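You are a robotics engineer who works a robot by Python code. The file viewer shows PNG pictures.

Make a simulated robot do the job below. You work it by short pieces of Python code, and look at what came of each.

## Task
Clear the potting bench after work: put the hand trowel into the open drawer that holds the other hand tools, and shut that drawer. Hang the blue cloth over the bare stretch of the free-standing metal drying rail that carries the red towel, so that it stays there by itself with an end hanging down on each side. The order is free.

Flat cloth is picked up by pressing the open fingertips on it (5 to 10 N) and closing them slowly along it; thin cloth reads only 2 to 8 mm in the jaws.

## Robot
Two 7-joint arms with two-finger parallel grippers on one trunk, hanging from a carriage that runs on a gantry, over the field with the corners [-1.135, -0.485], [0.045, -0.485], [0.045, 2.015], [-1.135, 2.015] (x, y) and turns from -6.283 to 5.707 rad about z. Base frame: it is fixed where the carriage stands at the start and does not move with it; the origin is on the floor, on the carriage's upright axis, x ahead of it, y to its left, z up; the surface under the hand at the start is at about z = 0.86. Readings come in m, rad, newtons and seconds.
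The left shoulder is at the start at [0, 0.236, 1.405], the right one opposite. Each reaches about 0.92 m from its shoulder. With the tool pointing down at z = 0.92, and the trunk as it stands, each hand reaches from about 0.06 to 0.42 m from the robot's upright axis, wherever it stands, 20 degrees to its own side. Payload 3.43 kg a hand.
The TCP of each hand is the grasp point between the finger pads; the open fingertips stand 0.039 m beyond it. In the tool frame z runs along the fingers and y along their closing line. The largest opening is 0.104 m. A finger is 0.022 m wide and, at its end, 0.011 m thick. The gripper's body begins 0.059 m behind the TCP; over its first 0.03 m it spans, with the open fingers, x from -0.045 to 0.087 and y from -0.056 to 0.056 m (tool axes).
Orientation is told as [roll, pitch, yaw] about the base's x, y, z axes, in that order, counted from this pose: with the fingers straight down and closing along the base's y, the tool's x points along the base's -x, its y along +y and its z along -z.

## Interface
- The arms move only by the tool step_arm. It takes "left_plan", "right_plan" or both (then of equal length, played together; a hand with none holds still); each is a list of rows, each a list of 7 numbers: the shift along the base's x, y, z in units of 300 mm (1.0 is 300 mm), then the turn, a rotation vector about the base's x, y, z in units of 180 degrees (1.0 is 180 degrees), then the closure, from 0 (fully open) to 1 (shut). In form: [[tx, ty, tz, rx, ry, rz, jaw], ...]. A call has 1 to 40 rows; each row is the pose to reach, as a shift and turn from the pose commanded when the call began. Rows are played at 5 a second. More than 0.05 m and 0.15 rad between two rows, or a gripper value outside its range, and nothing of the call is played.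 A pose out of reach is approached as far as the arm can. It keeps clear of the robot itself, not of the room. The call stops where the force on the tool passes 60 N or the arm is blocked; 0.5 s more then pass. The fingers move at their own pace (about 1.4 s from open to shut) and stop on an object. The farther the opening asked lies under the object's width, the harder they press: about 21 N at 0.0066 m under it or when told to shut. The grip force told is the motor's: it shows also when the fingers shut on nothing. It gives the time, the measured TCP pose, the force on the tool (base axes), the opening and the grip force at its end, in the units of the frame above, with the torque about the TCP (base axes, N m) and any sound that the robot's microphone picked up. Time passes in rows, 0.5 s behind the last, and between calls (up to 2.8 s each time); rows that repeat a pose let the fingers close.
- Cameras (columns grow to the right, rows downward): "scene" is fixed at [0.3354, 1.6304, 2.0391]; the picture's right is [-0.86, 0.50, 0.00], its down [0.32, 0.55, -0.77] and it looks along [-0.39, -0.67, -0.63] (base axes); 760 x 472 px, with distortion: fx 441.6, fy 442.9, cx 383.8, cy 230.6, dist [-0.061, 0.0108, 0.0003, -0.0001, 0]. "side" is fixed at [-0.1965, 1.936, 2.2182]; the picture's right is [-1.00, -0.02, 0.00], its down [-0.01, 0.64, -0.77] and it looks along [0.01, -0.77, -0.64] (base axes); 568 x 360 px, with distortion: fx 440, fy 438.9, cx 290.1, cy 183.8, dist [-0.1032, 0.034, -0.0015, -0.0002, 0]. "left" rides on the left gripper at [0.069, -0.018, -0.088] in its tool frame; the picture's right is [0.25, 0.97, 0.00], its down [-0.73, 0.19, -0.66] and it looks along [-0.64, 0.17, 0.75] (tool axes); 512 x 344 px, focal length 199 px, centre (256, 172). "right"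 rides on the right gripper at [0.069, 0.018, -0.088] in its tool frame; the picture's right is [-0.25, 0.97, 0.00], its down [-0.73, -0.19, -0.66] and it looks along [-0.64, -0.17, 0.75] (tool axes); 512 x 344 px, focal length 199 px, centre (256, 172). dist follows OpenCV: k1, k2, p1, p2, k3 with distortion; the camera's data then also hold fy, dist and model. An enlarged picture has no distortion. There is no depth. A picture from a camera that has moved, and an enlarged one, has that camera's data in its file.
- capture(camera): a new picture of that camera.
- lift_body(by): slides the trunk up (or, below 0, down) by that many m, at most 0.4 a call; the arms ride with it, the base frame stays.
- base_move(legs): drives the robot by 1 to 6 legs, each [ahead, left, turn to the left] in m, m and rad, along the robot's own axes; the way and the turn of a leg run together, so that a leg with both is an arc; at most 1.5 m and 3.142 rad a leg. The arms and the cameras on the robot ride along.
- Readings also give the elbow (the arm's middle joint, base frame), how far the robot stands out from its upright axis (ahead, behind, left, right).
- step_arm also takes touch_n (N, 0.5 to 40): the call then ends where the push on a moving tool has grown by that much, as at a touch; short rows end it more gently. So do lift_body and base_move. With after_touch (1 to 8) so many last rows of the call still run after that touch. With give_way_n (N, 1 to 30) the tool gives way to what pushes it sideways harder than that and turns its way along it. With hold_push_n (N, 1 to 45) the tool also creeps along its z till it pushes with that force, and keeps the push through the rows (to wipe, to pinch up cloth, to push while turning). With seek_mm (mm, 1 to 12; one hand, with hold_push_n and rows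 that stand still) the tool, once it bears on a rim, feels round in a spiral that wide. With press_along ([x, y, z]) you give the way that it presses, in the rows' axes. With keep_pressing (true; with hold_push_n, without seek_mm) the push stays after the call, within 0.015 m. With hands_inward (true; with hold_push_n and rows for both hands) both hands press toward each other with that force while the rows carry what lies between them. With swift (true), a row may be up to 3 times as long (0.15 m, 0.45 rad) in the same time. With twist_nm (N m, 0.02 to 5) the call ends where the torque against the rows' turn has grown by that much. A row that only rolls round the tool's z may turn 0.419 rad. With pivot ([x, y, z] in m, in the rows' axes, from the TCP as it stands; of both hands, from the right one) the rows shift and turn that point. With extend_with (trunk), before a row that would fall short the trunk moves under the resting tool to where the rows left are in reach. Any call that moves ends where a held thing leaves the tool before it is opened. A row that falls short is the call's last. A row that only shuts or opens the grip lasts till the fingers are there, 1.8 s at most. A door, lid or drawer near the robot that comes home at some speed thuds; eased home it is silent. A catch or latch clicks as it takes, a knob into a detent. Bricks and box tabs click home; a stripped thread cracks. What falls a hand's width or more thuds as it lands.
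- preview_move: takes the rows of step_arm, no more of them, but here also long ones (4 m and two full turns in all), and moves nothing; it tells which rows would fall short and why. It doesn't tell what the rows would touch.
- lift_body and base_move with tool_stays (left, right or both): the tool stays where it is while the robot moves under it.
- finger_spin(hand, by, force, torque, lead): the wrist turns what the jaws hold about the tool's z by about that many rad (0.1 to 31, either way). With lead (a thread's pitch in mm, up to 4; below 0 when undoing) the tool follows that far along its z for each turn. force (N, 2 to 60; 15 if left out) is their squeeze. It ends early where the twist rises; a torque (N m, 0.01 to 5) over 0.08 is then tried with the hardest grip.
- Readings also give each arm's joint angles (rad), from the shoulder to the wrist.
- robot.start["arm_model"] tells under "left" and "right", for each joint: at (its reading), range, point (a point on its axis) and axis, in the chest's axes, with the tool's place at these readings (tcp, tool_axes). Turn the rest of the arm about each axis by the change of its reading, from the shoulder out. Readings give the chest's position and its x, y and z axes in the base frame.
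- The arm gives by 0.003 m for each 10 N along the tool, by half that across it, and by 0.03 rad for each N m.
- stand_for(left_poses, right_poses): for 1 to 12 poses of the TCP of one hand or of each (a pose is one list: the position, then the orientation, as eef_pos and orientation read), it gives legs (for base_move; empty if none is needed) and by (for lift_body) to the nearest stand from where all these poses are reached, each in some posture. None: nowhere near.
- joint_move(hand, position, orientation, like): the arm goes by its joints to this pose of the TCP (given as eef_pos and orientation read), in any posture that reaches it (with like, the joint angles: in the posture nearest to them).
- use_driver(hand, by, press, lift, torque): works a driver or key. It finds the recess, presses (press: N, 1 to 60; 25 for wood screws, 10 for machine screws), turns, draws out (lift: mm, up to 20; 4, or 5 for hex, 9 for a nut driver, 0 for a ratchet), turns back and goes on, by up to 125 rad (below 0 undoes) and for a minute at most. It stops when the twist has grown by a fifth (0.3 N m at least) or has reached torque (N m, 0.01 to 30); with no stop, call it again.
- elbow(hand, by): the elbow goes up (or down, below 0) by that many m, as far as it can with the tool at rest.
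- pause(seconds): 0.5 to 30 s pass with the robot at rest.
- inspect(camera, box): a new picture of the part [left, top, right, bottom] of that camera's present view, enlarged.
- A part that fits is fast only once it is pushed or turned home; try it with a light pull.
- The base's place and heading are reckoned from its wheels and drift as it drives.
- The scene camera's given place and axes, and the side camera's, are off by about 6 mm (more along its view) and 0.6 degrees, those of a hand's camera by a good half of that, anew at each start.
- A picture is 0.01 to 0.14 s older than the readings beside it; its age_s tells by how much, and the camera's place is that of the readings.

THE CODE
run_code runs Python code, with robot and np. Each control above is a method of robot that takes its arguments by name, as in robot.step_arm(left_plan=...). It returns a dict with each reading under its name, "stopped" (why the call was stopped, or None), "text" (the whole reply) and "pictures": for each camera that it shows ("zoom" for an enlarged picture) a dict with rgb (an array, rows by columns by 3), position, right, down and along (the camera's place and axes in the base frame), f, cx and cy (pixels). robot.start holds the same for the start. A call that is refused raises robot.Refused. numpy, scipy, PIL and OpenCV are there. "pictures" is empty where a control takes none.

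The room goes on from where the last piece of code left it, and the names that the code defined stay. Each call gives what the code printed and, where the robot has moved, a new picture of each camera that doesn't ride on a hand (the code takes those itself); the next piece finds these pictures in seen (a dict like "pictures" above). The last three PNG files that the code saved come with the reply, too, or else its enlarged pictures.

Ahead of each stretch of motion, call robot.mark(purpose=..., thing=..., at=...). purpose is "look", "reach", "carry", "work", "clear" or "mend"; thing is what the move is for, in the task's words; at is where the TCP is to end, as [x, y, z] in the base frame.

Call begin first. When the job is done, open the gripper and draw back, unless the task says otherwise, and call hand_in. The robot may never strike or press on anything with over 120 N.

Request:
begin()

```text
The code runs in /workdir/runs/start0.
t: 0.0
left_eef_pos: [0.472, -0.0689, 1.1223]
left_orientation: [-0.001, 0.0, 0.001]
left_force: [0.0, -1.5, -1.0]
left_moment: [-0.02, -0.03, 0.03]
left_gripper_width: 0.1038
left_gripper_force: 0.1
left_joint angles: [-0.572, 0.356, 0.611, 1.093, 1.847, 2.861, 2.421]
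left_elbow: [0.1749, 0.1224, 1.1905]
right_eef_pos: [0.4357, -0.4544, 1.0706]
right_orientation: [0.0, 0.0, 0.0]
right_force: [0.0, 0.1, 0.5]
right_moment: [0.0, -0.01, -0.01]
right_gripper_width: 0.1039
right_gripper_force: 0.1
right_joint angles: [0.466, -0.005, 0.73, 1.318, 1.915, 2.787, 1.449]
right_elbow: [0.1178, -0.2986, 1.1483]
trunk travel left (down, up): [-0.418, 0.222]
robot x, y, heading: [-0.0029, -0.0006, -0.0]
stands out: [0.534, 0.098, 0.334, 0.52]
chest position: [0.0008, -0.0005, 1.4043]
chest axes: [[1.0, 0.0, 0.0], [0.0, 1.0, 0.0], [0.0, 0.0, 1.0]]
at 0 s; pictures: scene, side
```

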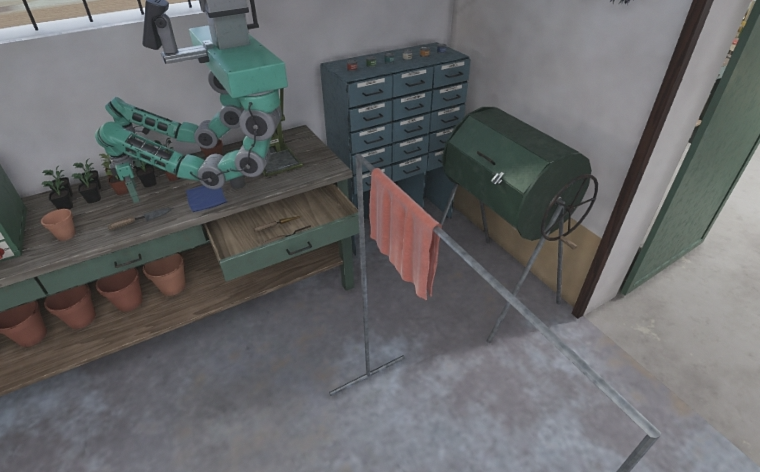

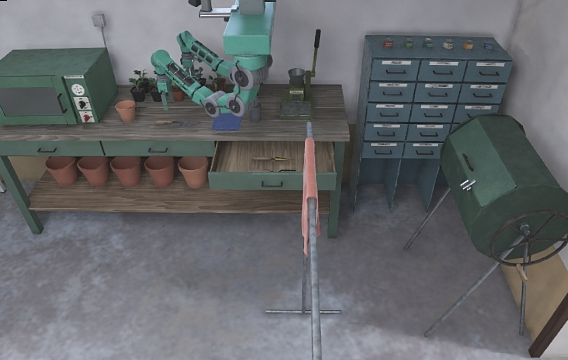

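```python
import numpy as np, cv2
from PIL import Image
print(robot.start.keys())
print({k:(v if k not in('pictures','text') else None) for k,v in robot.start.items()})
for c,p in robot.start['pictures'].items():
    print(c,{k:v for k,v in p.items() if k!='rgb'})
z1=robot.inspect(camera='scene',box=[80,150,260,262])
z2=robot.inspect(camera='scene',box=[190,170,380,288])
z3=robot.inspect(camera='side',box=[180,90,350,198])
for i,z in enumerate([z1,z2,z3]):
    p=z['pictures']['zoom']
    print({k:v for k,v in p.items() if k!='rgb'},p['rgb'].shape)
    Image.fromarray(p['rgb']).save(f'z{i}.png')
```

```text
dict_keys(['stopped', 'text', 't', 'left_eef_pos', 'left_orientation', 'left_force', 'left_moment', 'left_gripper_width', 'left_gripper_force', 'left_joint angles', 'left_elbow', 'right_eef_pos', 'right_orientation', 'right_force', 'right_moment', 'right_gripper_width', 'right_gripper_force', 'right_joint angles', 'right_elbow', 'trunk travel left (down, up)', 'robot x, y, heading', 'stands out', 'chest position', 'chest axes', 'pictures', 'arm_model'])
{'stopped': None, 'text': None, 't': 0.0, 'left_eef_pos': [0.472, -0.0689, 1.1223], 'left_orientation': [-0.001, 0.0, 0.001], 'left_force': [0.0, -1.5, -1.0], 'left_moment': [-0.02, -0.03, 0.03], 'left_gripper_width': 0.1038, 'left_gripper_force': 0.1, 'left_joint angles': [-0.572, 0.356, 0.611, 1.093, 1.847, 2.861, 2.421], 'left_elbow': [0.1749, 0.1224, 1.1905], 'right_eef_pos': [0.4357, -0.4544, 1.0706], 'right_orientation': [0.0, 0.0, 0.0], 'right_force': [0.0, 0.1, 0.5], 'right_moment': [0.0, -0.01, -0.01], 'right_gripper_width': 0.1039, 'right_gripper_force': 0.1, 'right_joint angles': [0.466, -0.005, 0.73, 1.318, 1.915, 2.787, 1.449], 'right_elbow': [0.1178, -0.2986, 1.1483], 'trunk travel left (down, up)': [-0.418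, 0.222], 'robot x, y, heading': [-0.0029, -0.0006, -0.0], 'stands out': [0.534, 0.098, 0.334, 0.52], 'chest position': [0.0008, -0.0005, 1.4043], 'chest axes': [[1.0, 0.0, 0.0], [0.0, 1.0, 0.0], [0.0, 0.0, 1.0]], 'pictures': None, 'arm_model': {'left': {'at': [-0.57334, 0.35675, 0.61174, 1.09188, 1.84691, 2.8599, 2.42025], 'range': [[-1.8675, 1.8675], [-1.15192, 2.16421], [-0.45379, 1.65806], [0.03491, 2.56563], [-2.86234, 2.86234], [-2.86234, 2.86234], [-3.00197, 3.00197]], 'point': [[0.0, 0.2359, 0.1028], [0.0, 0.2359, 0.0], [0.0474, 0.2053, -0.1515], [0.1772, 0.1215, -0.2122], [0.2814, 0.0542, -0.1887], [0.4713, -0.0684, -0.0682], [0.4713, -0.0684, -0.1383]], 'axis': [[0.0, 0.0, 1.0], [-0.5424, -0.8401, 0.0], [-0.5424, -0.8401, 0.0], [-0.5424, -0.8401, 0.0], [-0.7415, 0.4787, -0.4702], [-0.5719, 0.6503, 0.5001], [0.0, 0.0, 1.0]], 'slides': [False, False, False, False, False, False, False], 'tcp': [0.4713, -0.0684, -0.2827], 'tool_axes': [[-1.0, 0.0001, 0.0], [0.0001, 1.0, 0.0], [0.0, 0.0, -1.0]]}, 'right': {'at': [0.4653, -0.00576, 0.72937, 1.3179, 1.91393, 2.78799, 1.44862], 'range': [[-1.8675, 1.8675], [-1.15192, 2.16421], [-0.45379, 1.65806], [0.03491, 2.56563], [-2.86234, 2.86234], [-2.86234, 2.86234], [-3.00197, 3.00197]], 'point': [[0.0, -0.2359, 0.1028], [0.0, -0.2359, 0.0], [-0.0008, -0.2355, -0.1617], [0.12, -0.2962, -0.258], [0.2312, -0.352, -0.2368], [0.4351, -0.4544, -0.1207], [0.4351, -0.4544, -0.1907]], 'axis': [[0.0, 0.0, -1.0], [-0.4488, -0.8937, 0.0], [-0.4488, -0.8937, 0.0], [-0.4488, -0.8937, 0.0], [0.7965, -0.4, 0.4534], [0.8596, -0.1057, -0.5], [0.0002, 0.0, -1.0]], 'slides': [False, False, False, False, False, False, False], 'tcp': [0.4352, -0.4544, -0.3352], 'tool_axes': [[-1.0, 0.0002, -0.0002], [0.0002, 1.0, 0.0], [0.0002, 0.0, -1.0]]}}}
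scene {'position': array([0.3354, 1.6304, 2.0391]), 'right': array([-0.8639,  0.5036,  0.    ]), 'down': array([ 0.3197,  0.5484, -0.7727]), 'along': array([-0.3891, -0.6675, -0.6348]), 'f': 441.6, 'cx': 383.8, 'cy': 230.6, 'fy': 442.9, 'dist': array([-0.061 ,  0.0108,  0.0003, -0.0001,  0.    ]), 'model': 'radial', 'age_s': 0.095}
right {'position': array([ 0.3664, -0.4363,  1.1578]), 'right': array([2.525e-01, 9.677e-01, 6.000e-04]), 'down': array([ 0.7298, -0.1909,  0.6566]), 'along': array([ 0.6354, -0.1652, -0.7543]), 'f': 198.9, 'cx': 256.0, 'cy': 172.0, 'age_s': 0.077}
left {'position': array([ 0.4024, -0.0866,  1.2097]), 'right': array([-0.2524,  0.9676, -0.0016]), 'down': array([0.7293, 0.1913, 0.6569]), 'along': array([ 0.6359,  0.1647, -0.754 ]), 'f': 198.9, 'cx': 256.0, 'cy': 172.0, 'age_s': 0.094}
side {'position': array([-0.1965,  1.936 ,  2.2182]), 'right': array([-0.9998, -0.0188,  0.    ]), 'down': array([-0.0121,  0.6425, -0.7662]), 'along': array([ 0.0144, -0.7661, -0.6426]), 'f': 440.0, 'cx': 290.1, 'cy': 183.8, 'fy': 438.9, 'dist': array([-0.1032,  0.034 , -0.0015, -0.0002,  0.    ]), 'model': 'radial', 'age_s': 0.081}
{'position': array([0.3354, 1.6304, 2.0391]), 'right': array([-0.8639,  0.5036,  0.    ]), 'down': array([ 0.3197,  0.5484, -0.7727]), 'along': array([-0.3891, -0.6675, -0.6348]), 'f': 1779.3, 'cx': 1261.1, 'cy': 338.5, 'age_s': 0.095} (473, 760, 3)
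{'position': array([0.3354, 1.6304, 2.0391]), 'right': array([-0.8639,  0.5036,  0.    ]), 'down': array([ 0.3197,  0.5484, -0.7727]), 'along': array([-0.3891, -0.6675, -0.6348]), 'f': 1744.1, 'cx': 774.9, 'cy': 242.7, 'age_s': 0.095} (473, 760, 3)
{'position': array([-0.1965,  1.936 ,  2.2182]), 'right': array([-0.9998, -0.0188,  0.    ]), 'down': array([-0.0121,  0.6425, -0.7662]), 'along': array([ 0.0144, -0.7661, -0.6426]), 'f': 1439.2, 'cx': 367.3, 'cy': 310.3, 'age_s': 0.081} (357, 568, 3)
at 0 s; pictures: z0.png, z1.png, z2.png
```

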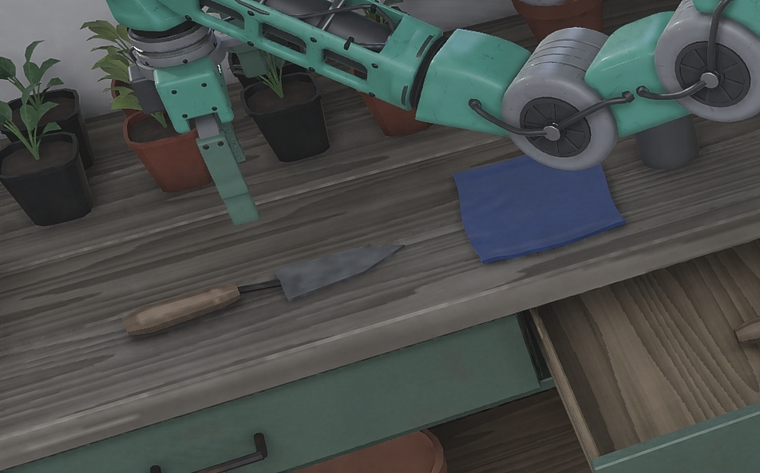

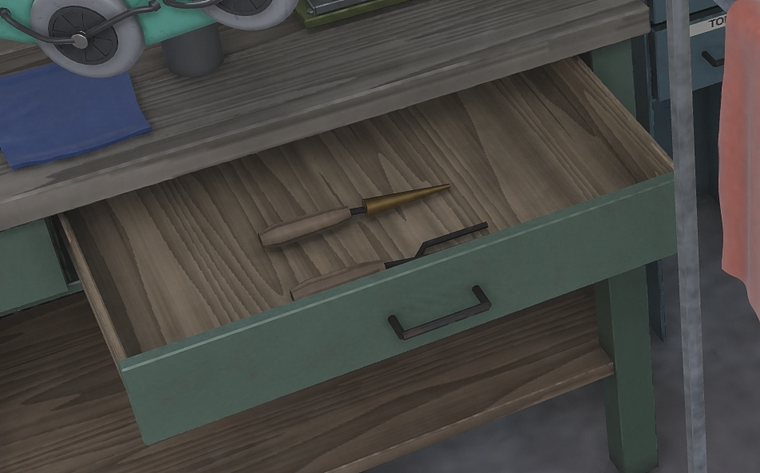

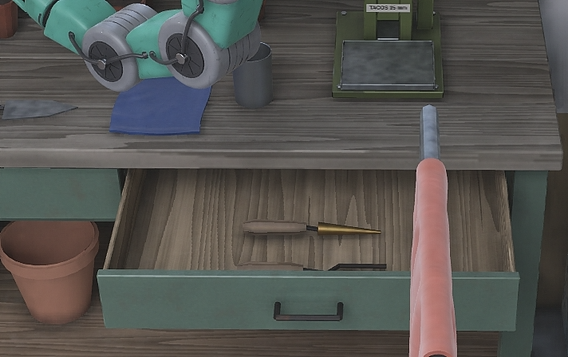

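```python
S=robot.start['pictures']
for c in ['left','right']:
    im=Image.fromarray(S[c]['rgb']).resize((1024,688),Image.LANCZOS); im.save(f'{c}.png')
Image.fromarray(S['scene']['rgb']).resize((1520,944),Image.LANCZOS).save('scene2.png')
Z1,Z2,Z3=[z['pictures']['zoom'] for z in (z1,z2,z3)]
```

```text
at 0 s; pictures: left.png, right.png, scene2.png
```

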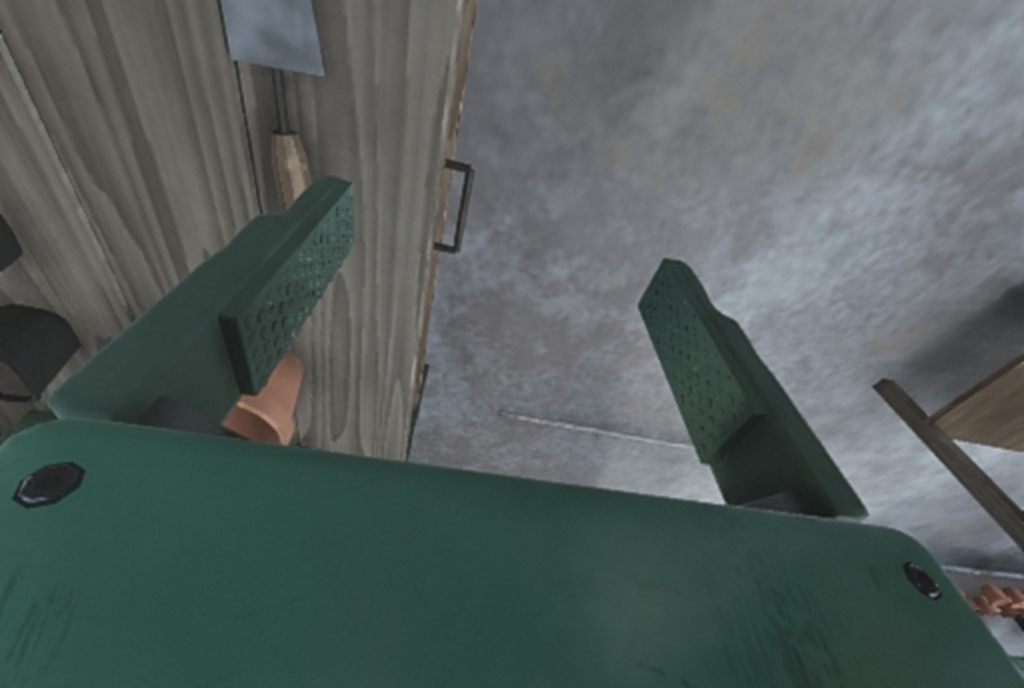

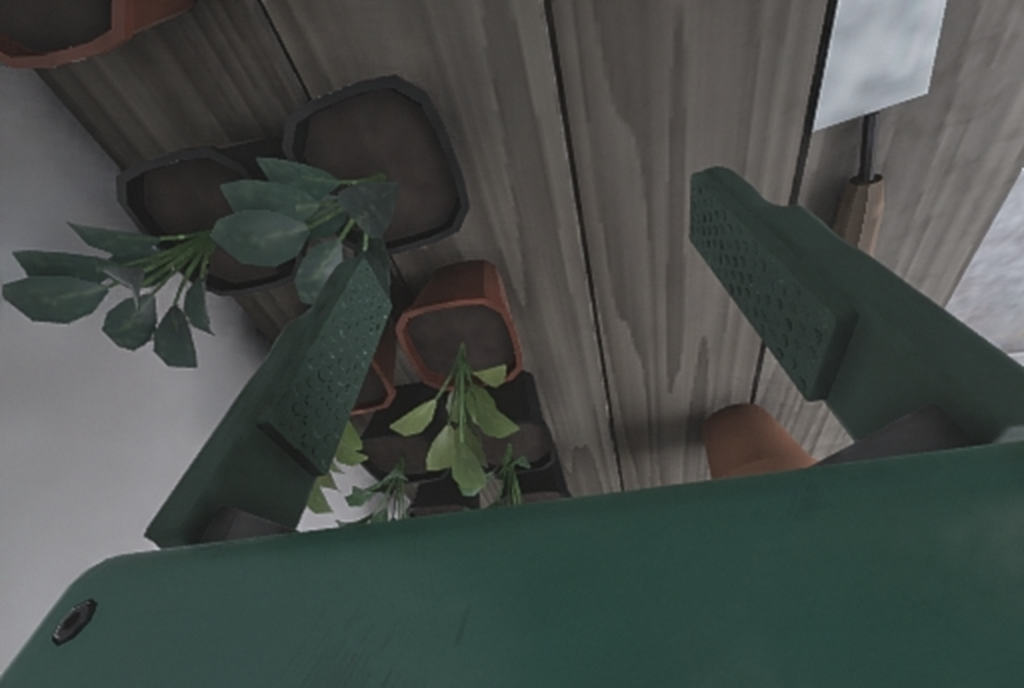

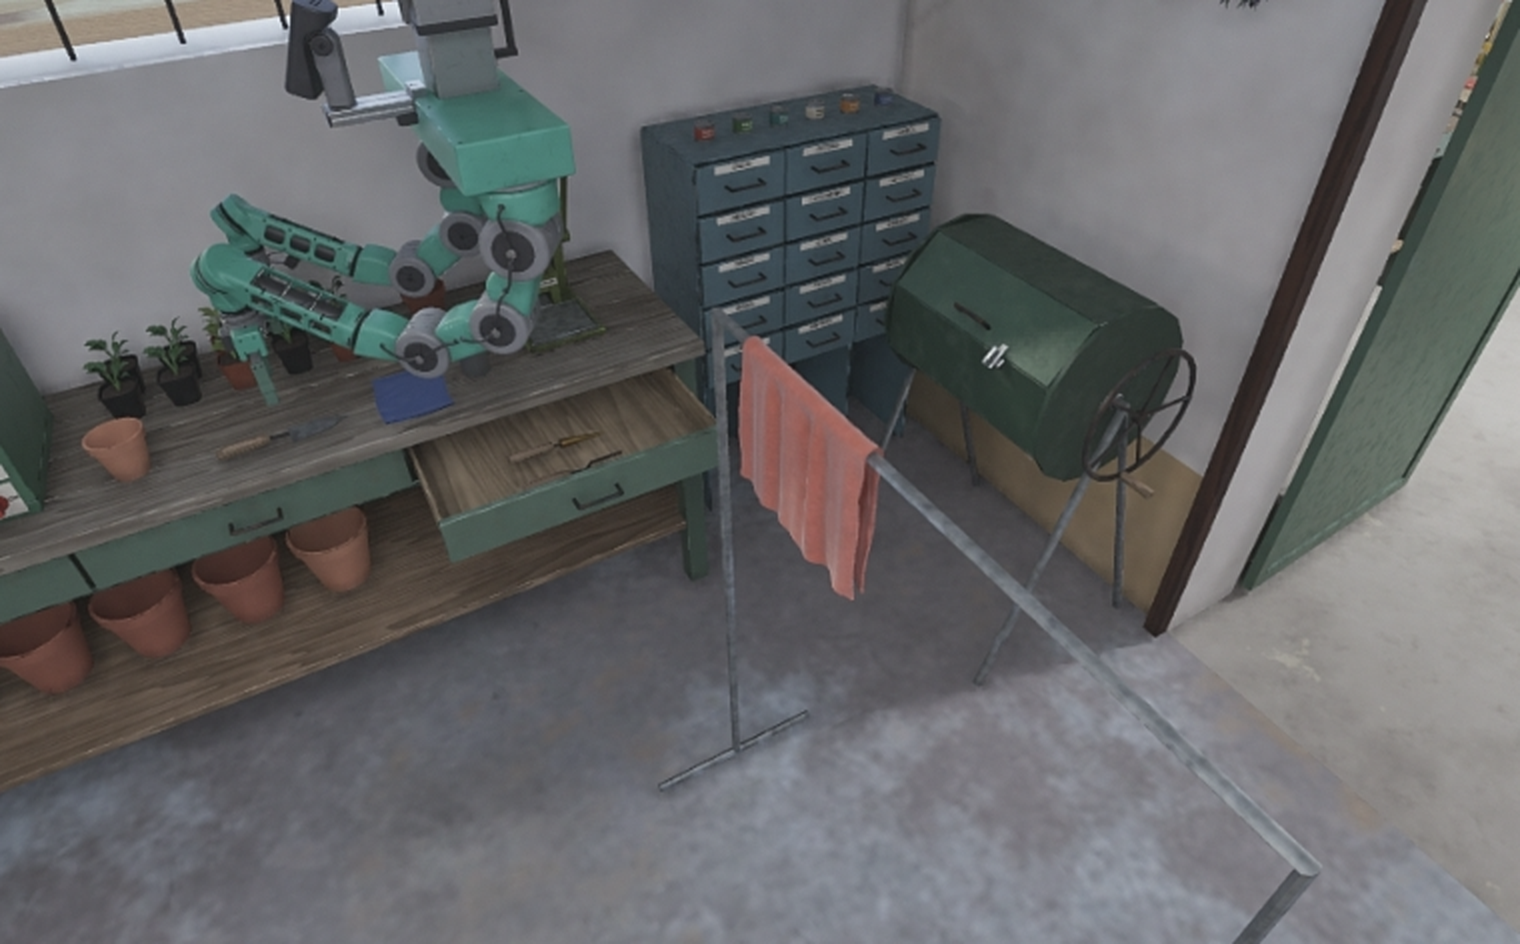

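```python
def ray(p,u,v):
    if 'dist' in p and p['dist'] is not None:
        K=np.array([[p['f'],0,p['cx']],[0,p.get('fy',p['f']),p['cy']],[0,0,1.]])
        x,y=cv2.undistortPoints(np.array([[[u,v]]],float),K,np.array(p['dist'],float))[0,0]
    else:
        x=(u-p['cx'])/p['f']; y=(v-p['cy'])/p.get('fy',p['f'])
    d=np.array(p['along'])+x*np.array(p['right'])+y*np.array(p['down'])
    return np.array(p['position'],float),d/np.linalg.norm(d)
def onz(p,u,v,z):
    o,d=ray(p,u,v); return o+d*(z-o[2])/d[2]
def onax(p,u,v,ax,val):
    o,d=ray(p,u,v); return o+d*(val-o[ax])/d[ax]
def tri(*obs):
    A=np.zeros((3,3));b=np.zeros(3);R=[]
    for p,u,v in obs:
        o,d=ray(p,u,v);M=np.eye(3)-np.outer(d,d);A+=M;b+=M@o;R.append((o,M))
    X=np.linalg.solve(A,b)
    return X.round(4),[round(float(np.linalg.norm(M@(X-o))),4) for o,M in R]
def proj(p,X):
    d=np.array(X)-np.array(p['position']);z=d@p['along'];x=d@p['right']/z;y=d@p['down']/z
    if 'dist' in p and p['dist'] is not None:
        k1,k2,p1,p2,k3=p['dist'];r2=x*x+y*y;s=1+k1*r2+k2*r2*r2+k3*r2**3
        x,y=x*s+2*p1*x*y+p2*(r2+2*x*x),y*s+p1*(r2+2*y*y)+2*p2*x*y
    return np.array([p['cx']+p['f']*x,p['cy']+p.get('fy',p['f'])*y])
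def zoom(cam,box,name,scale=1):
    p=robot.inspect(camera=cam,box=box)['pictures']['zoom']
    im=Image.fromarray(p['rgb'])
    if scale!=1: im=im.resize((int(im.width*scale),int(im.height*scale)),Image.LANCZOS)
    im.save(name+'.png'); return p
np.set_printoptions(precision=4,suppress=True)
A1=zoom('side',[140,90,250,160],'a1',2)
A2=zoom('scene',[165,165,255,221],'a2',1.5)
A3=zoom('scene',[95,190,185,246],'a3',1.5)
print(A1['rgb'].shape,A2['rgb'].shape)
```

```text
(357, 568, 3) (473, 760, 3)
at 0 s; pictures: a1.png, a2.png, a3.png
```

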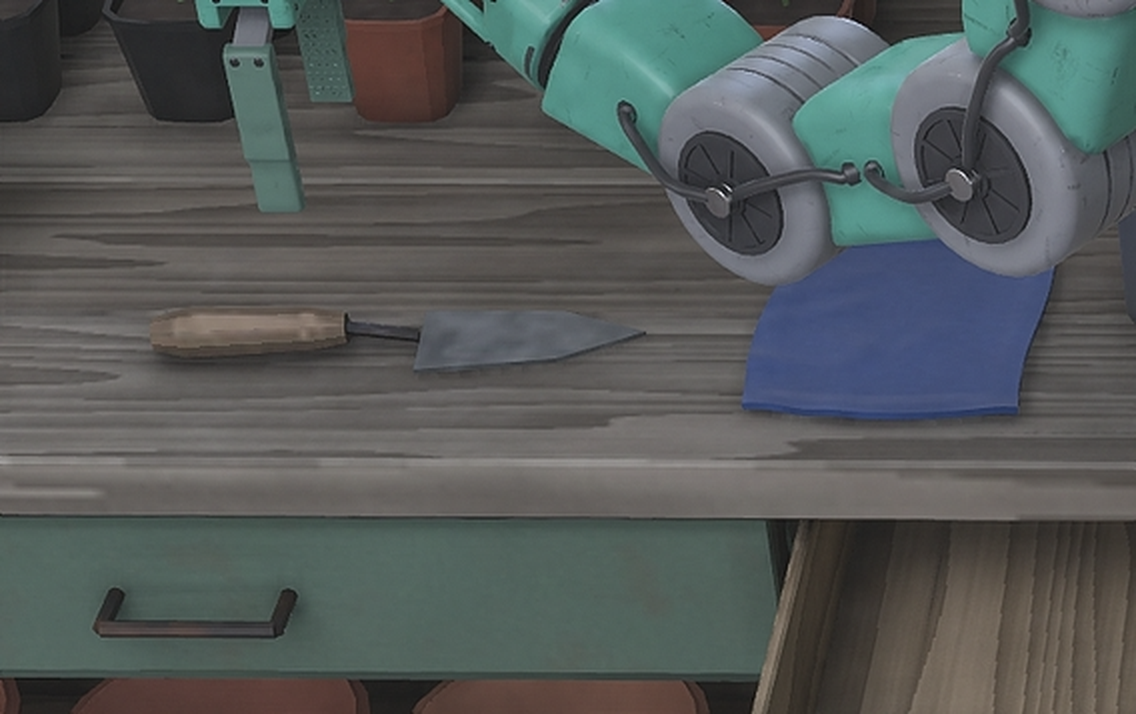

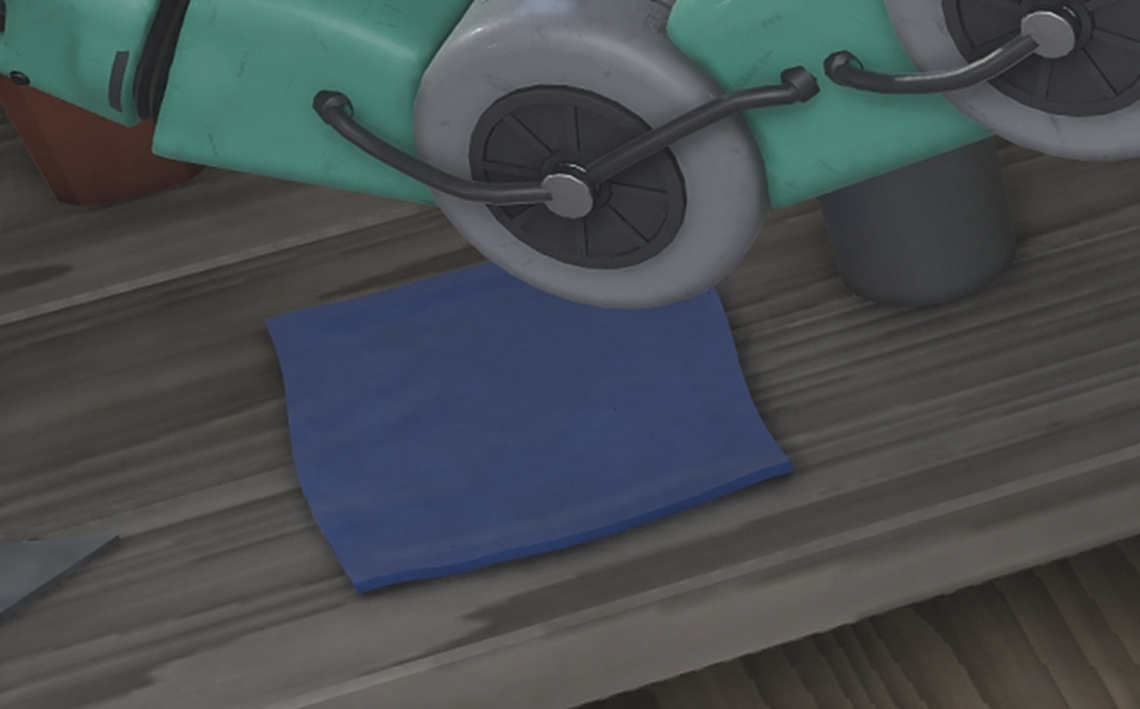

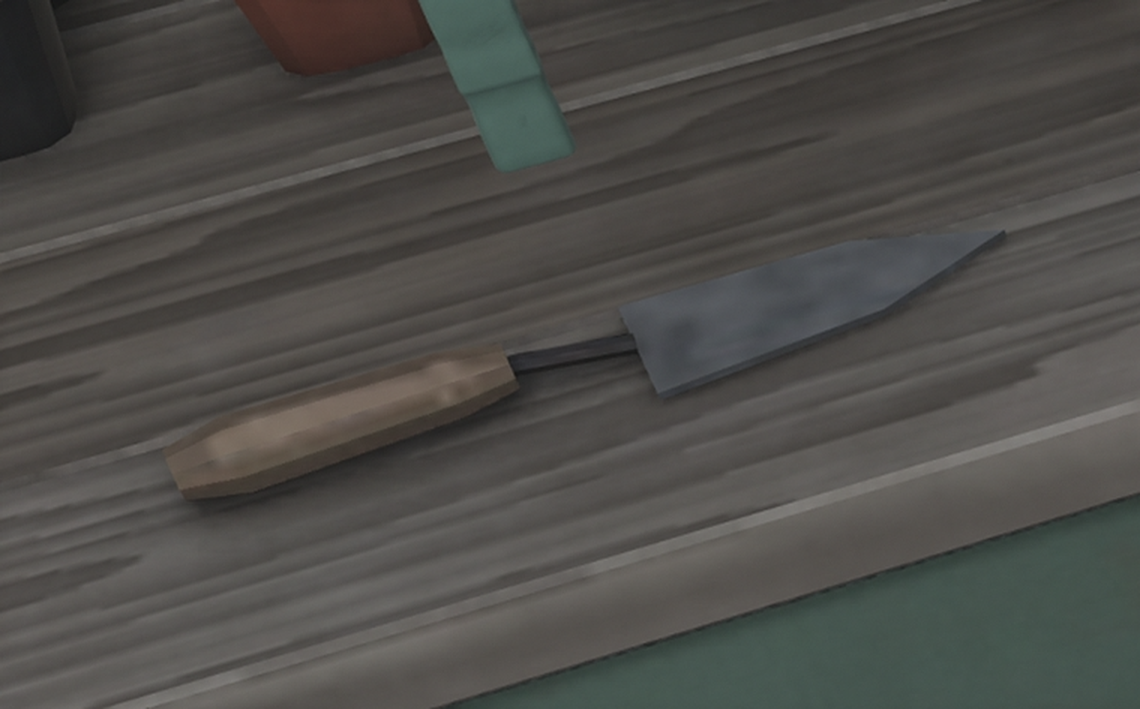

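```python
L,R=S['left'],S['right']
a1=lambda u,v:(A1,u/2,v/2); a2=lambda u,v:(A2,u/1.5,v/1.5); a3=lambda u,v:(A3,u/1.5,v/1.5)
l=lambda u,v:(L,u/2,v/2); r=lambda u,v:(R,u/2,v/2)
print('finger',tri(a1(282,211),a3(538,163)), proj(A1,[0.472,-0.006,1.0833])*2, proj(A3,[0.472,-0.006,1.0833])*1.5)
print('tip',tri(a1(647,333),a3(1005,233)))
print('nearc',tri(a1(415,370),a3(660,395)),tri(l(325,75),r(928,95)))
print('farc',tri(a1(426,311),a3(620,306)),tri(l(235,60),r(814,130)))
print('hfront',tri(a1(346,327),a3(511,365)),tri(l(285,133),r(866,179)))
print('hend',tri(a1(150,334),a3(172,474)))
print('cloth',tri(a1(742,405),a2(358,585)),tri(a1(1018,408),a2(792,462)))
for q in [(266,320),(358,585),(792,462),(716,290)]: print(onz(*a2(*q),0.865))
print('drawer L',tri((Z2,121,364),(Z3,97,272)),'R',tri((Z2,674,173),(Z3,519,274)), 'Lbot',tri((Z2,145,445),(Z3,104,328)))
print('handle',tri((Z2,402,336),(Z3,277,318)),tri((Z2,487,306),(Z3,339,318)))
B1=zoom('side',[195,130,345,225],'b1',2)
B2=zoom('scene',[195,175,375,287],'b2',1.5)
B3=zoom('side',[160,100,470,360],'b3',2)
```

```text
finger (array([0.4698, 0.0065, 1.08  ]), [0.001, 0.001]) [282.3631 190.6231] [522.6014 139.5212]
tip (array([ 0.3551, -0.2333,  0.8589]), [0.0, 0.0])
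nearc (array([ 0.4804, -0.1902,  0.86  ]), [0.0003, 0.0003]) (array([ 0.4742, -0.203 ,  0.8767]), [0.0009, 0.0009])
farc (array([ 0.4851, -0.2459,  0.8651]), [0.0006, 0.0006]) (array([ 0.4803, -0.2636,  0.8735]), [0.0022, 0.0022])
hfront (array([ 0.5222, -0.2117,  0.8752]), [0.0007, 0.0007]) (array([ 0.5164, -0.2301,  0.8852]), [0.0017, 0.0017])
hend (array([ 0.6312, -0.1989,  0.8778]), [0.0012, 0.0012])
cloth (array([ 0.2861, -0.1494,  0.8651]), [0.0004, 0.0004]) (array([ 0.1306, -0.1496,  0.8641]), [0.0003, 0.0003])
[ 0.2808 -0.3433  0.865 ]
[ 0.2861 -0.1502  0.865 ]
[ 0.1308 -0.1476  0.865 ]
[ 0.126 -0.277  0.865]
drawer L (array([0.2593, 0.1804, 0.818 ]), [0.0007, 0.0007]) R (array([-0.4072,  0.1131,  0.7668]), [0.0022, 0.0022]) Lbot (array([0.2617, 0.1817, 0.7031]), [0.0003, 0.0003])
handle (array([-0.0216,  0.2086,  0.7507]), [0.0004, 0.0004]) (array([-0.1196,  0.2147,  0.7565]), [0.0011, 0.0011])
at 0 s; pictures: b1.png, b2.png, b3.png
```

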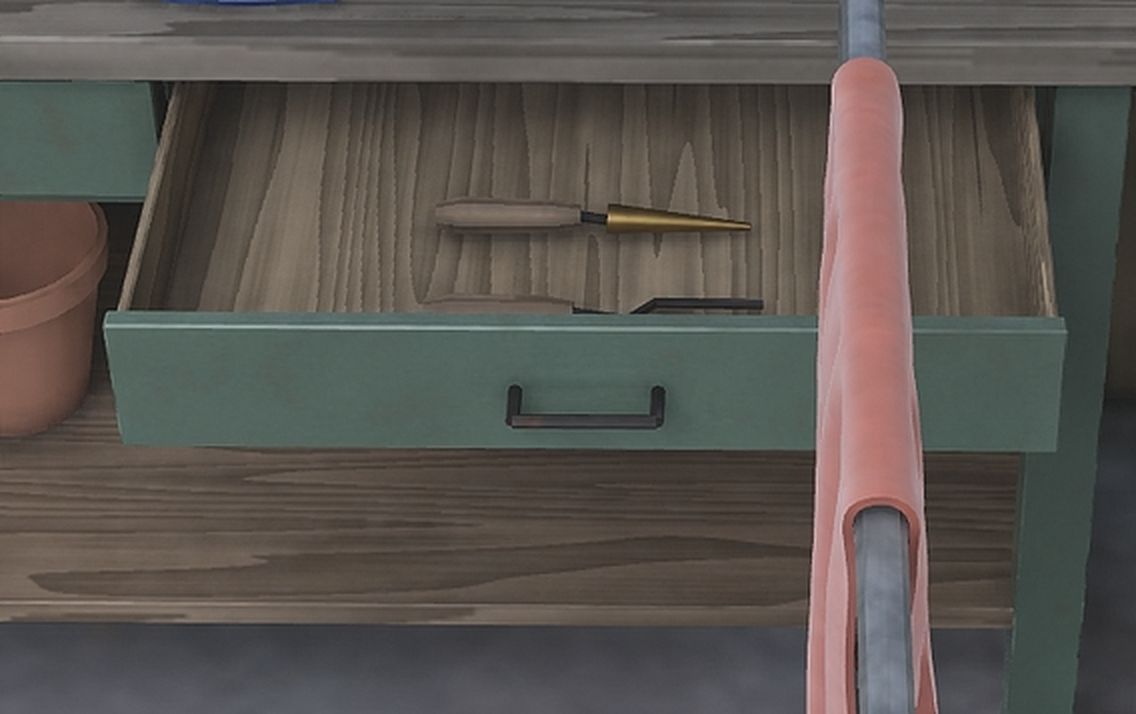

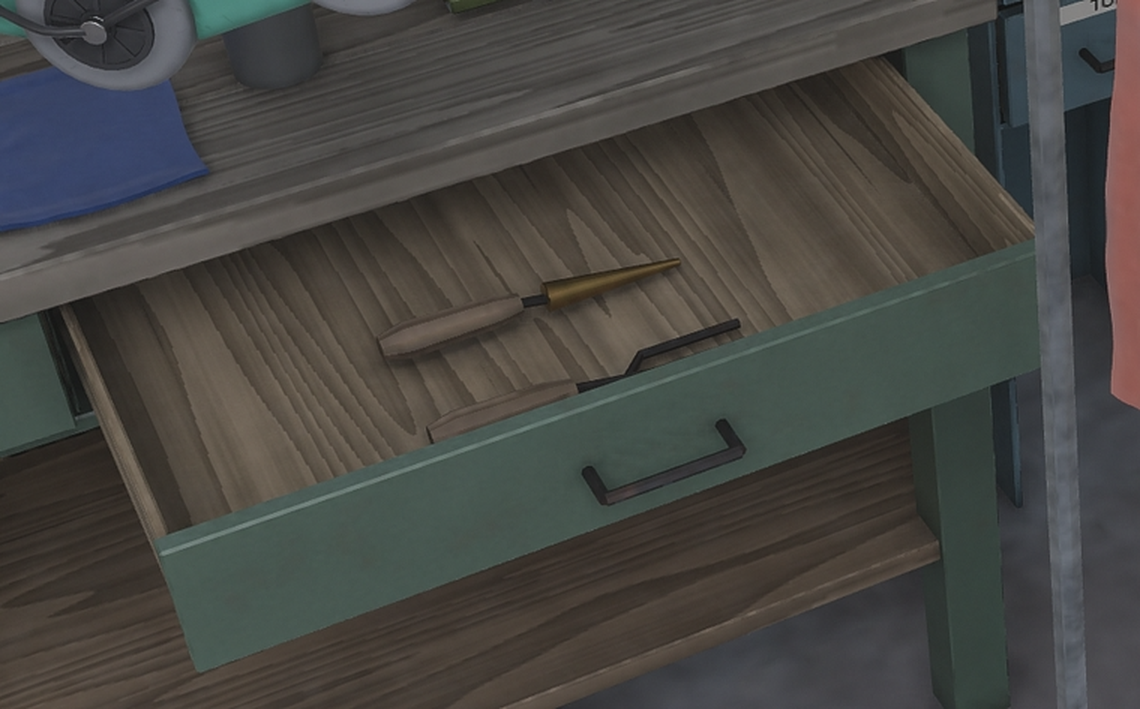

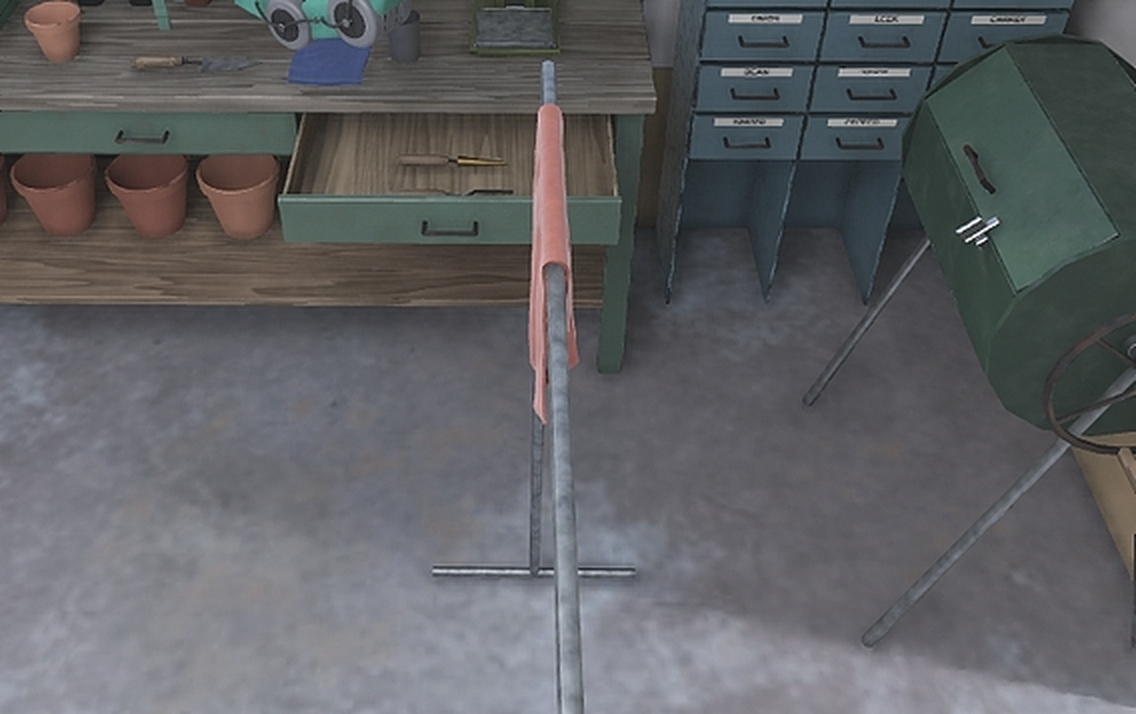

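```python
b1=lambda u,v:(B1,u/2,v/2); b2=lambda u,v:(B2,u/1.5,v/1.5); b3=lambda u,v:(B3,u/2,v/2)
print('front top L outer',tri(b1(104,323),b2(162,553)),'inner',tri(b1(107,311),b2(157,541)))
print('front bot L',tri(b1(124,444),b2(198,671)))
print('R top',onz(*b1(1066,330),0.818), 'R bot',onz(*b1(1057,451),0.703))
print('handle',tri(b1(511,422),b2(606,498)),tri(b1(659,422),b2(741,449)),'base',tri(b1(515,390),b2(588,471)),tri(b1(658,391),b2(721,424)))
print('dibber tip',tri(b1(751,227),b2(680,262)),'hend',tri(b1(436,214),b2(380,348)),'hfront',tri(b1(580,216),b2(522,304)))
print('fork tip',tri(b1(763,304),b2(739,323)), 'hfront',tri(b1(574,309),b2(577,389)))
print('bench edge top', onz(*a1(100,460),0.86),onz(*a1(1100,466),0.86), onz(*b3(656,99),0.86))
print('side wall', onz(*b1(180,84),0.81),onz(*b1(124,309),0.81),onz(*b1(1028,88),0.81),onz(*b1(1052,315),0.81))
print('closed drawer handle',tri(a1(99,630),(Z1,157,478)),tri(a1(279,630),(Z1,263,455)),tri(a1(289,594),(Z1,259,437)))
C1=zoom('scene',[330,140,480,310],'c1',1.5)
C2=zoom('scene',[560,340,720,472],'c2',1.5)
C3=zoom('side',[260,110,370,230],'c3',2)
```

```text
front top L outer (array([0.2594, 0.1813, 0.8121]), [0.0003, 0.0003]) inner (array([0.2593, 0.1687, 0.8125]), [0.0004, 0.0004])
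front bot L (array([0.2605, 0.1727, 0.6958]), [0.0002, 0.0002])
R top [-0.4001  0.1835  0.818 ] R bot [-0.402   0.1766  0.703 ]
handle (array([-0.0208,  0.2171,  0.7585]), [0.0003, 0.0003]) (array([-0.1224,  0.2116,  0.7547]), [0.0003, 0.0003]) base (array([-0.021 ,  0.1807,  0.756 ]), [0.0004, 0.0004]) (array([-0.1206,  0.1797,  0.7554]), [0.0007, 0.0007])
dibber tip (array([-0.1828, -0.0636,  0.7155]), [0.0014, 0.0014]) hend (array([ 0.0564, -0.0618,  0.7269]), [0.0005, 0.0005]) hfront (array([-0.0533, -0.0575,  0.729 ]), [0.0012, 0.0012])
fork tip (array([-0.1928,  0.0309,  0.7156]), [0.0014, 0.0014]) hfront (array([-0.0546,  0.0565,  0.728 ]), [0.0022, 0.0022])
bench edge top [ 0.6354 -0.0943  0.86  ] [ 0.0799 -0.0987  0.86  ] [-0.4866 -0.1042  0.86  ]
side wall [ 0.2497 -0.1117  0.81  ] [0.2488 0.1624 0.81  ] [-0.3908 -0.1185  0.81  ] [-0.3927  0.157   0.81  ]
closed drawer handle (array([ 0.649 , -0.0718,  0.7678]), [0.0064, 0.0064]) (array([ 0.5544, -0.0883,  0.7499]), [0.0004, 0.0004]) (array([ 0.5534, -0.1131,  0.7565]), [0.0003, 0.0003])
at 0 s; pictures: c1.png, c2.png, c3.png
```

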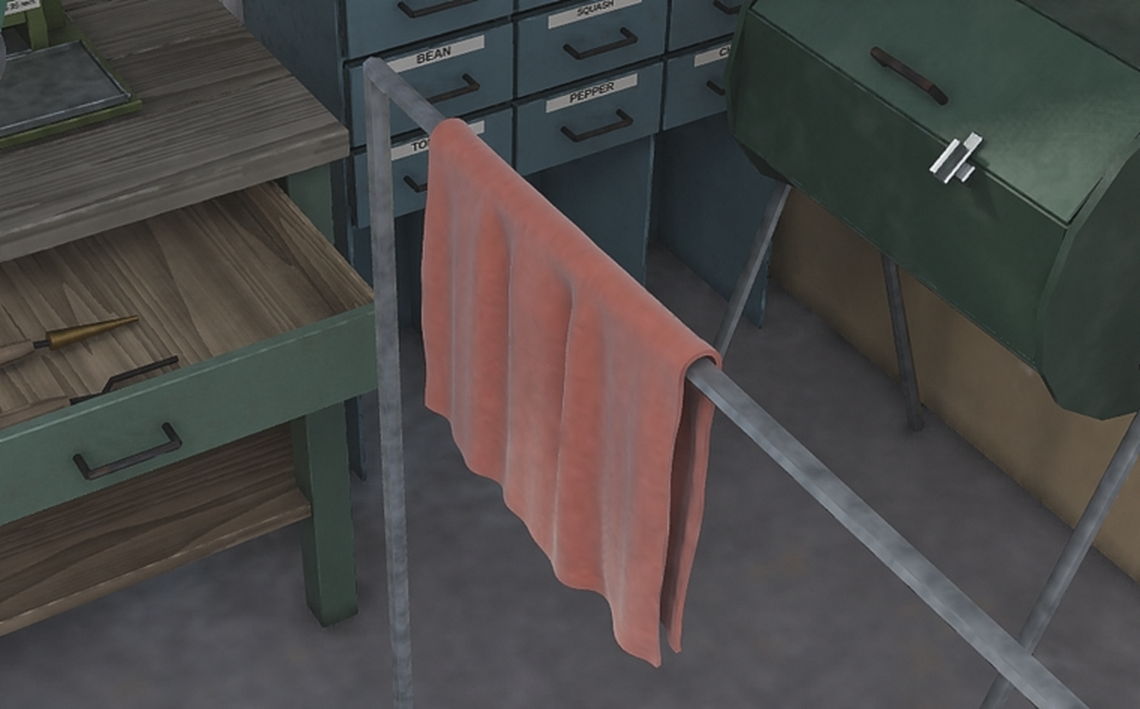

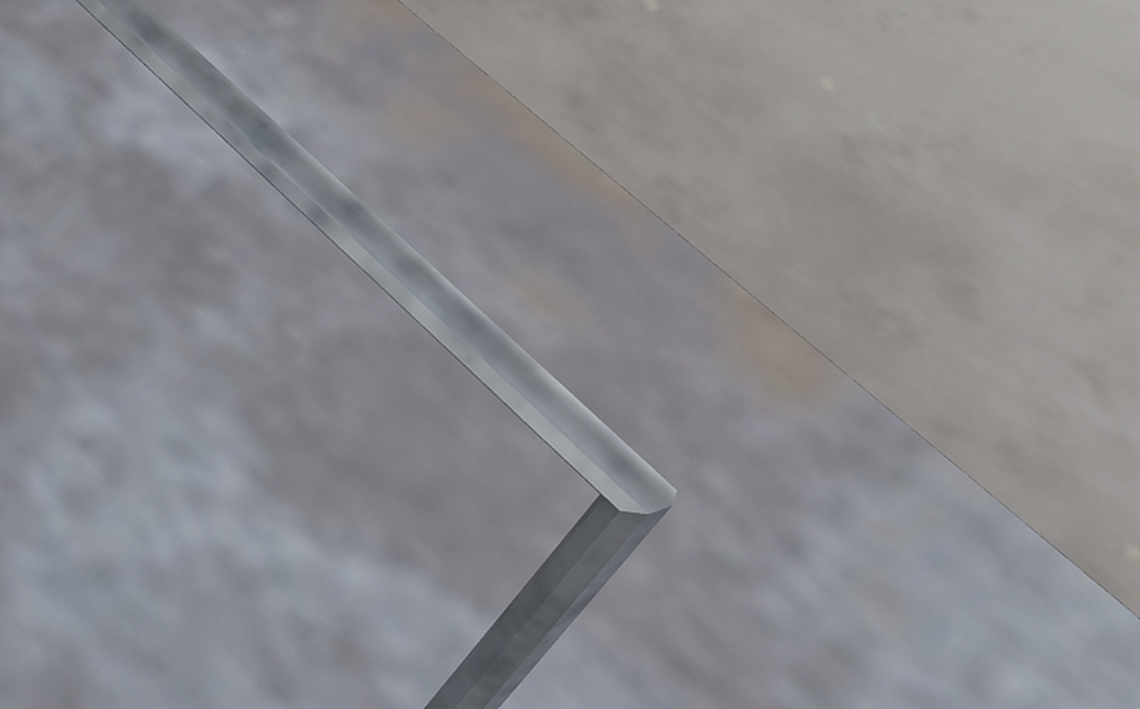

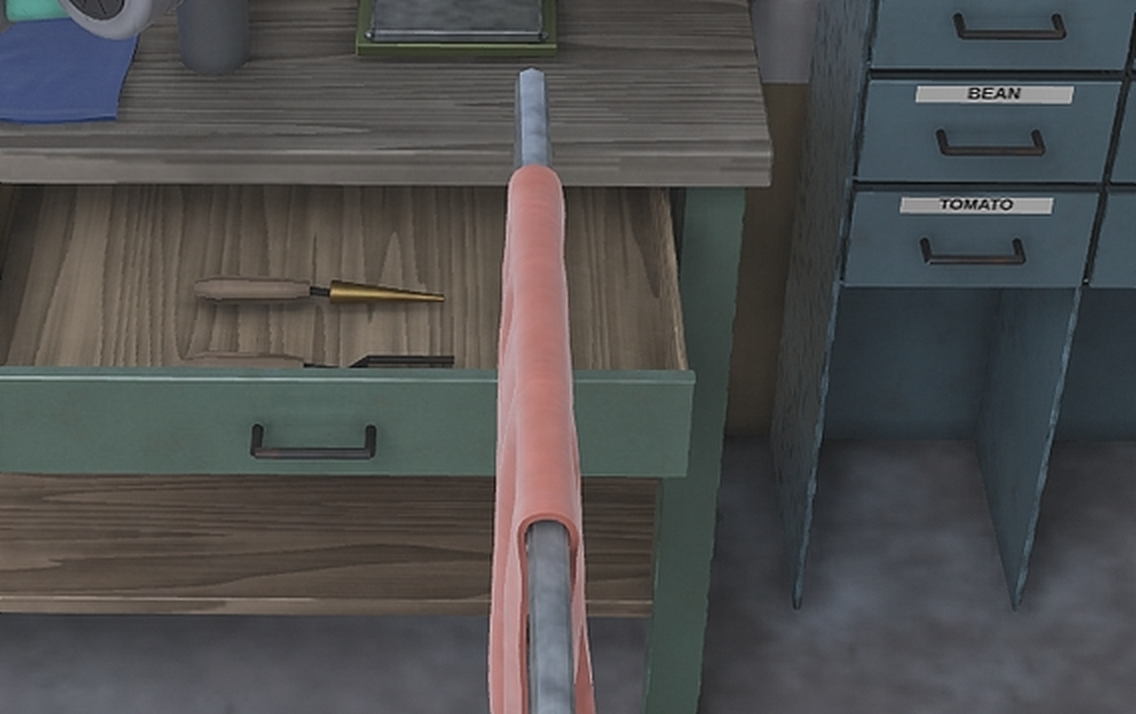

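```python
c1=lambda u,v:(C1,u/1.5,v/1.5); c2=lambda u,v:(C2,u/1.5,v/1.5); c3=lambda u,v:(C3,u/2,v/2)
print('rail end top',tri(c1(373,58),c3(531,69)))
print('towel start',tri(c1(452,119),c3(535,165)))
print('towel end top',tri(c1(708,351),c3(548,514)), 'rail top at',tri(c1(704,359),c3(548,521)))
print('foot',tri((S['scene'],737/2,749/2),b3(535,571)),tri((S['scene'],660/2,788/2),b3(432,571)),tri((S['scene'],807/2,714/2),b3(636,572)))
# rail axis as the cut of two planes
def plane(o1,o2):
    o,d1=ray(*o1);_,d2=ray(*o2);n=np.cross(d1,d2);n/=np.linalg.norm(n);return n,n@o
n1,e1=plane(c1(703,375),c2(646,498)); n2,e2=plane(c3(548,530),b3(571,712))
for y in [0.5,0.8,1.0,1.2,1.4,1.6]:
    xz=np.linalg.solve([[n1[0],n1[2]],[n2[0],n2[2]]],[e1-n1[1]*y,e2-n2[1]*y]);print(y,xz)
print('far end',onax(*c2(646,498),0,-0.24))
print(robot.stand_for(left_poses=[[0.565,-0.222,0.9,0,0,0.1]]))
print(robot.stand_for(right_poses=[[0.565,-0.222,0.9,0,0,0.1]]))
```

```text
rail end top (array([-0.2421,  0.4685,  1.3059]), [0.0004, 0.0004])
towel start (array([-0.2425,  0.5959,  1.3163]), [0.0002, 0.0002])
towel end top (array([-0.2444,  0.92  ,  1.3166]), [0.0001, 0.0001]) rail top at (array([-0.2447,  0.9163,  1.3079]), [0.0002, 0.0002])
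foot (array([-0.2484,  0.4692,  0.0102]), [0.0044, 0.0044]) (array([-0.0255,  0.4744,  0.0146]), [0.0028, 0.0028]) (array([-0.4682,  0.4624, -0.0004]), [0.006, 0.006])
0.5 [-0.2437  1.2932]
0.8 [-0.2449  1.2938]
1.0 [-0.2457  1.2943]
1.2 [-0.2465  1.2947]
1.4 [-0.2473  1.2951]
1.6 [-0.2482  1.2955]
far end [-0.24    1.5681  1.3057]
{'stopped': None, 'text': 'legs: [[0.042, -0.15, 0.0], [0.0, 0.0, -0.262]]\nby: -0.2', 'legs': [[0.042, -0.15, 0.0], [0.0, 0.0, -0.262]], 'by': -0.2, 'pictures': {}}
{'stopped': None, 'text': 'legs: [[0.042, 0.0, 0.0]]\nby: -0.1', 'legs': [[0.042, 0.0, 0.0]], 'by': -0.1, 'pictures': {}}
at 0 s; pictures: scene, side
```

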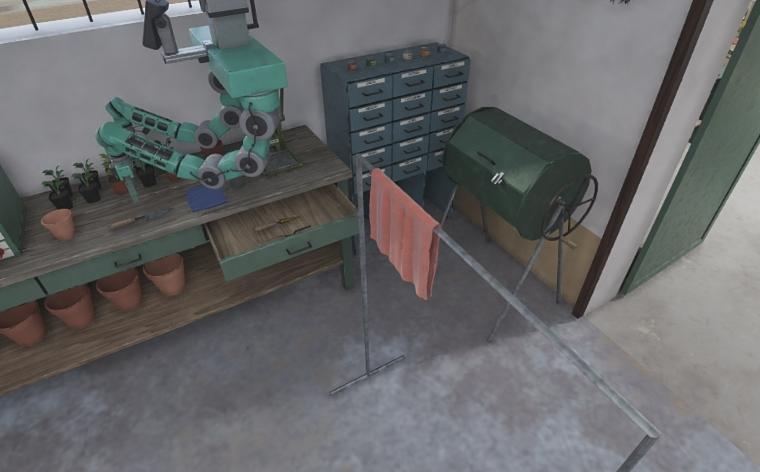

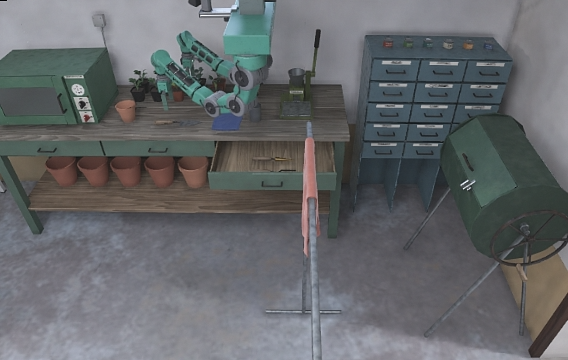

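```python
D1=zoom('side',[225,20,365,130],'d1',2)
D2=zoom('scene',[190,70,340,200],'d2',1.5)
D3=zoom('side',[100,20,280,135],'d3',2)
def pv(hand,P):
    cur=np.array(robot.start[hand+'_eef_pos'])
    rows=[list((np.array(p)-cur)/0.3)+[0,0,0,0] for p in P]
    o=robot.preview_move(**{hand+'_plan':rows});print({k:v for k,v in o.items() if k not in('pictures',)})
pv('right',[[0.545,-0.224,1.0],[0.545,-0.224,0.9]])
pv('left',[[0.5,0.236,1.0],[0.5,0.236,0.9],[0.55,0.236,0.9],[0.6,0.236,0.9],[0.65,0.236,0.9]])
pv('left',[[0.3,0.236,1.0],[0.26,0.236,0.9],[0.26,0.236,0.85],[0.26,0.236,0.8],[0.26,0.236,0.75],[0.26,0.236,0.7]])
```

```text
{'stopped': None, 'text': 'every row is in reach', 'every row is in reach': ''}
{'stopped': None, 'text': 'left hand would fall short: row 5 (row 5: the arm is stretched; short by 0.005 m and 0.0 rad; the last pose is in reach with the trunk moved by -0.05 m; with extend_with the robot looks for a place from which the rows are in reach)', 'left hand would fall short': 'row 5 (row 5: the arm is stretched; short by 0.005 m and 0.0 rad; the last pose is in reach with the trunk moved by -0.05 m; with extend_with the robot looks for a place from which the rows are in reach)'}
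{'stopped': None, 'text': 'every row is in reach', 'every row is in reach': ''}
at 0 s; pictures: scene, side, d1.png, d2.png, d3.png
```

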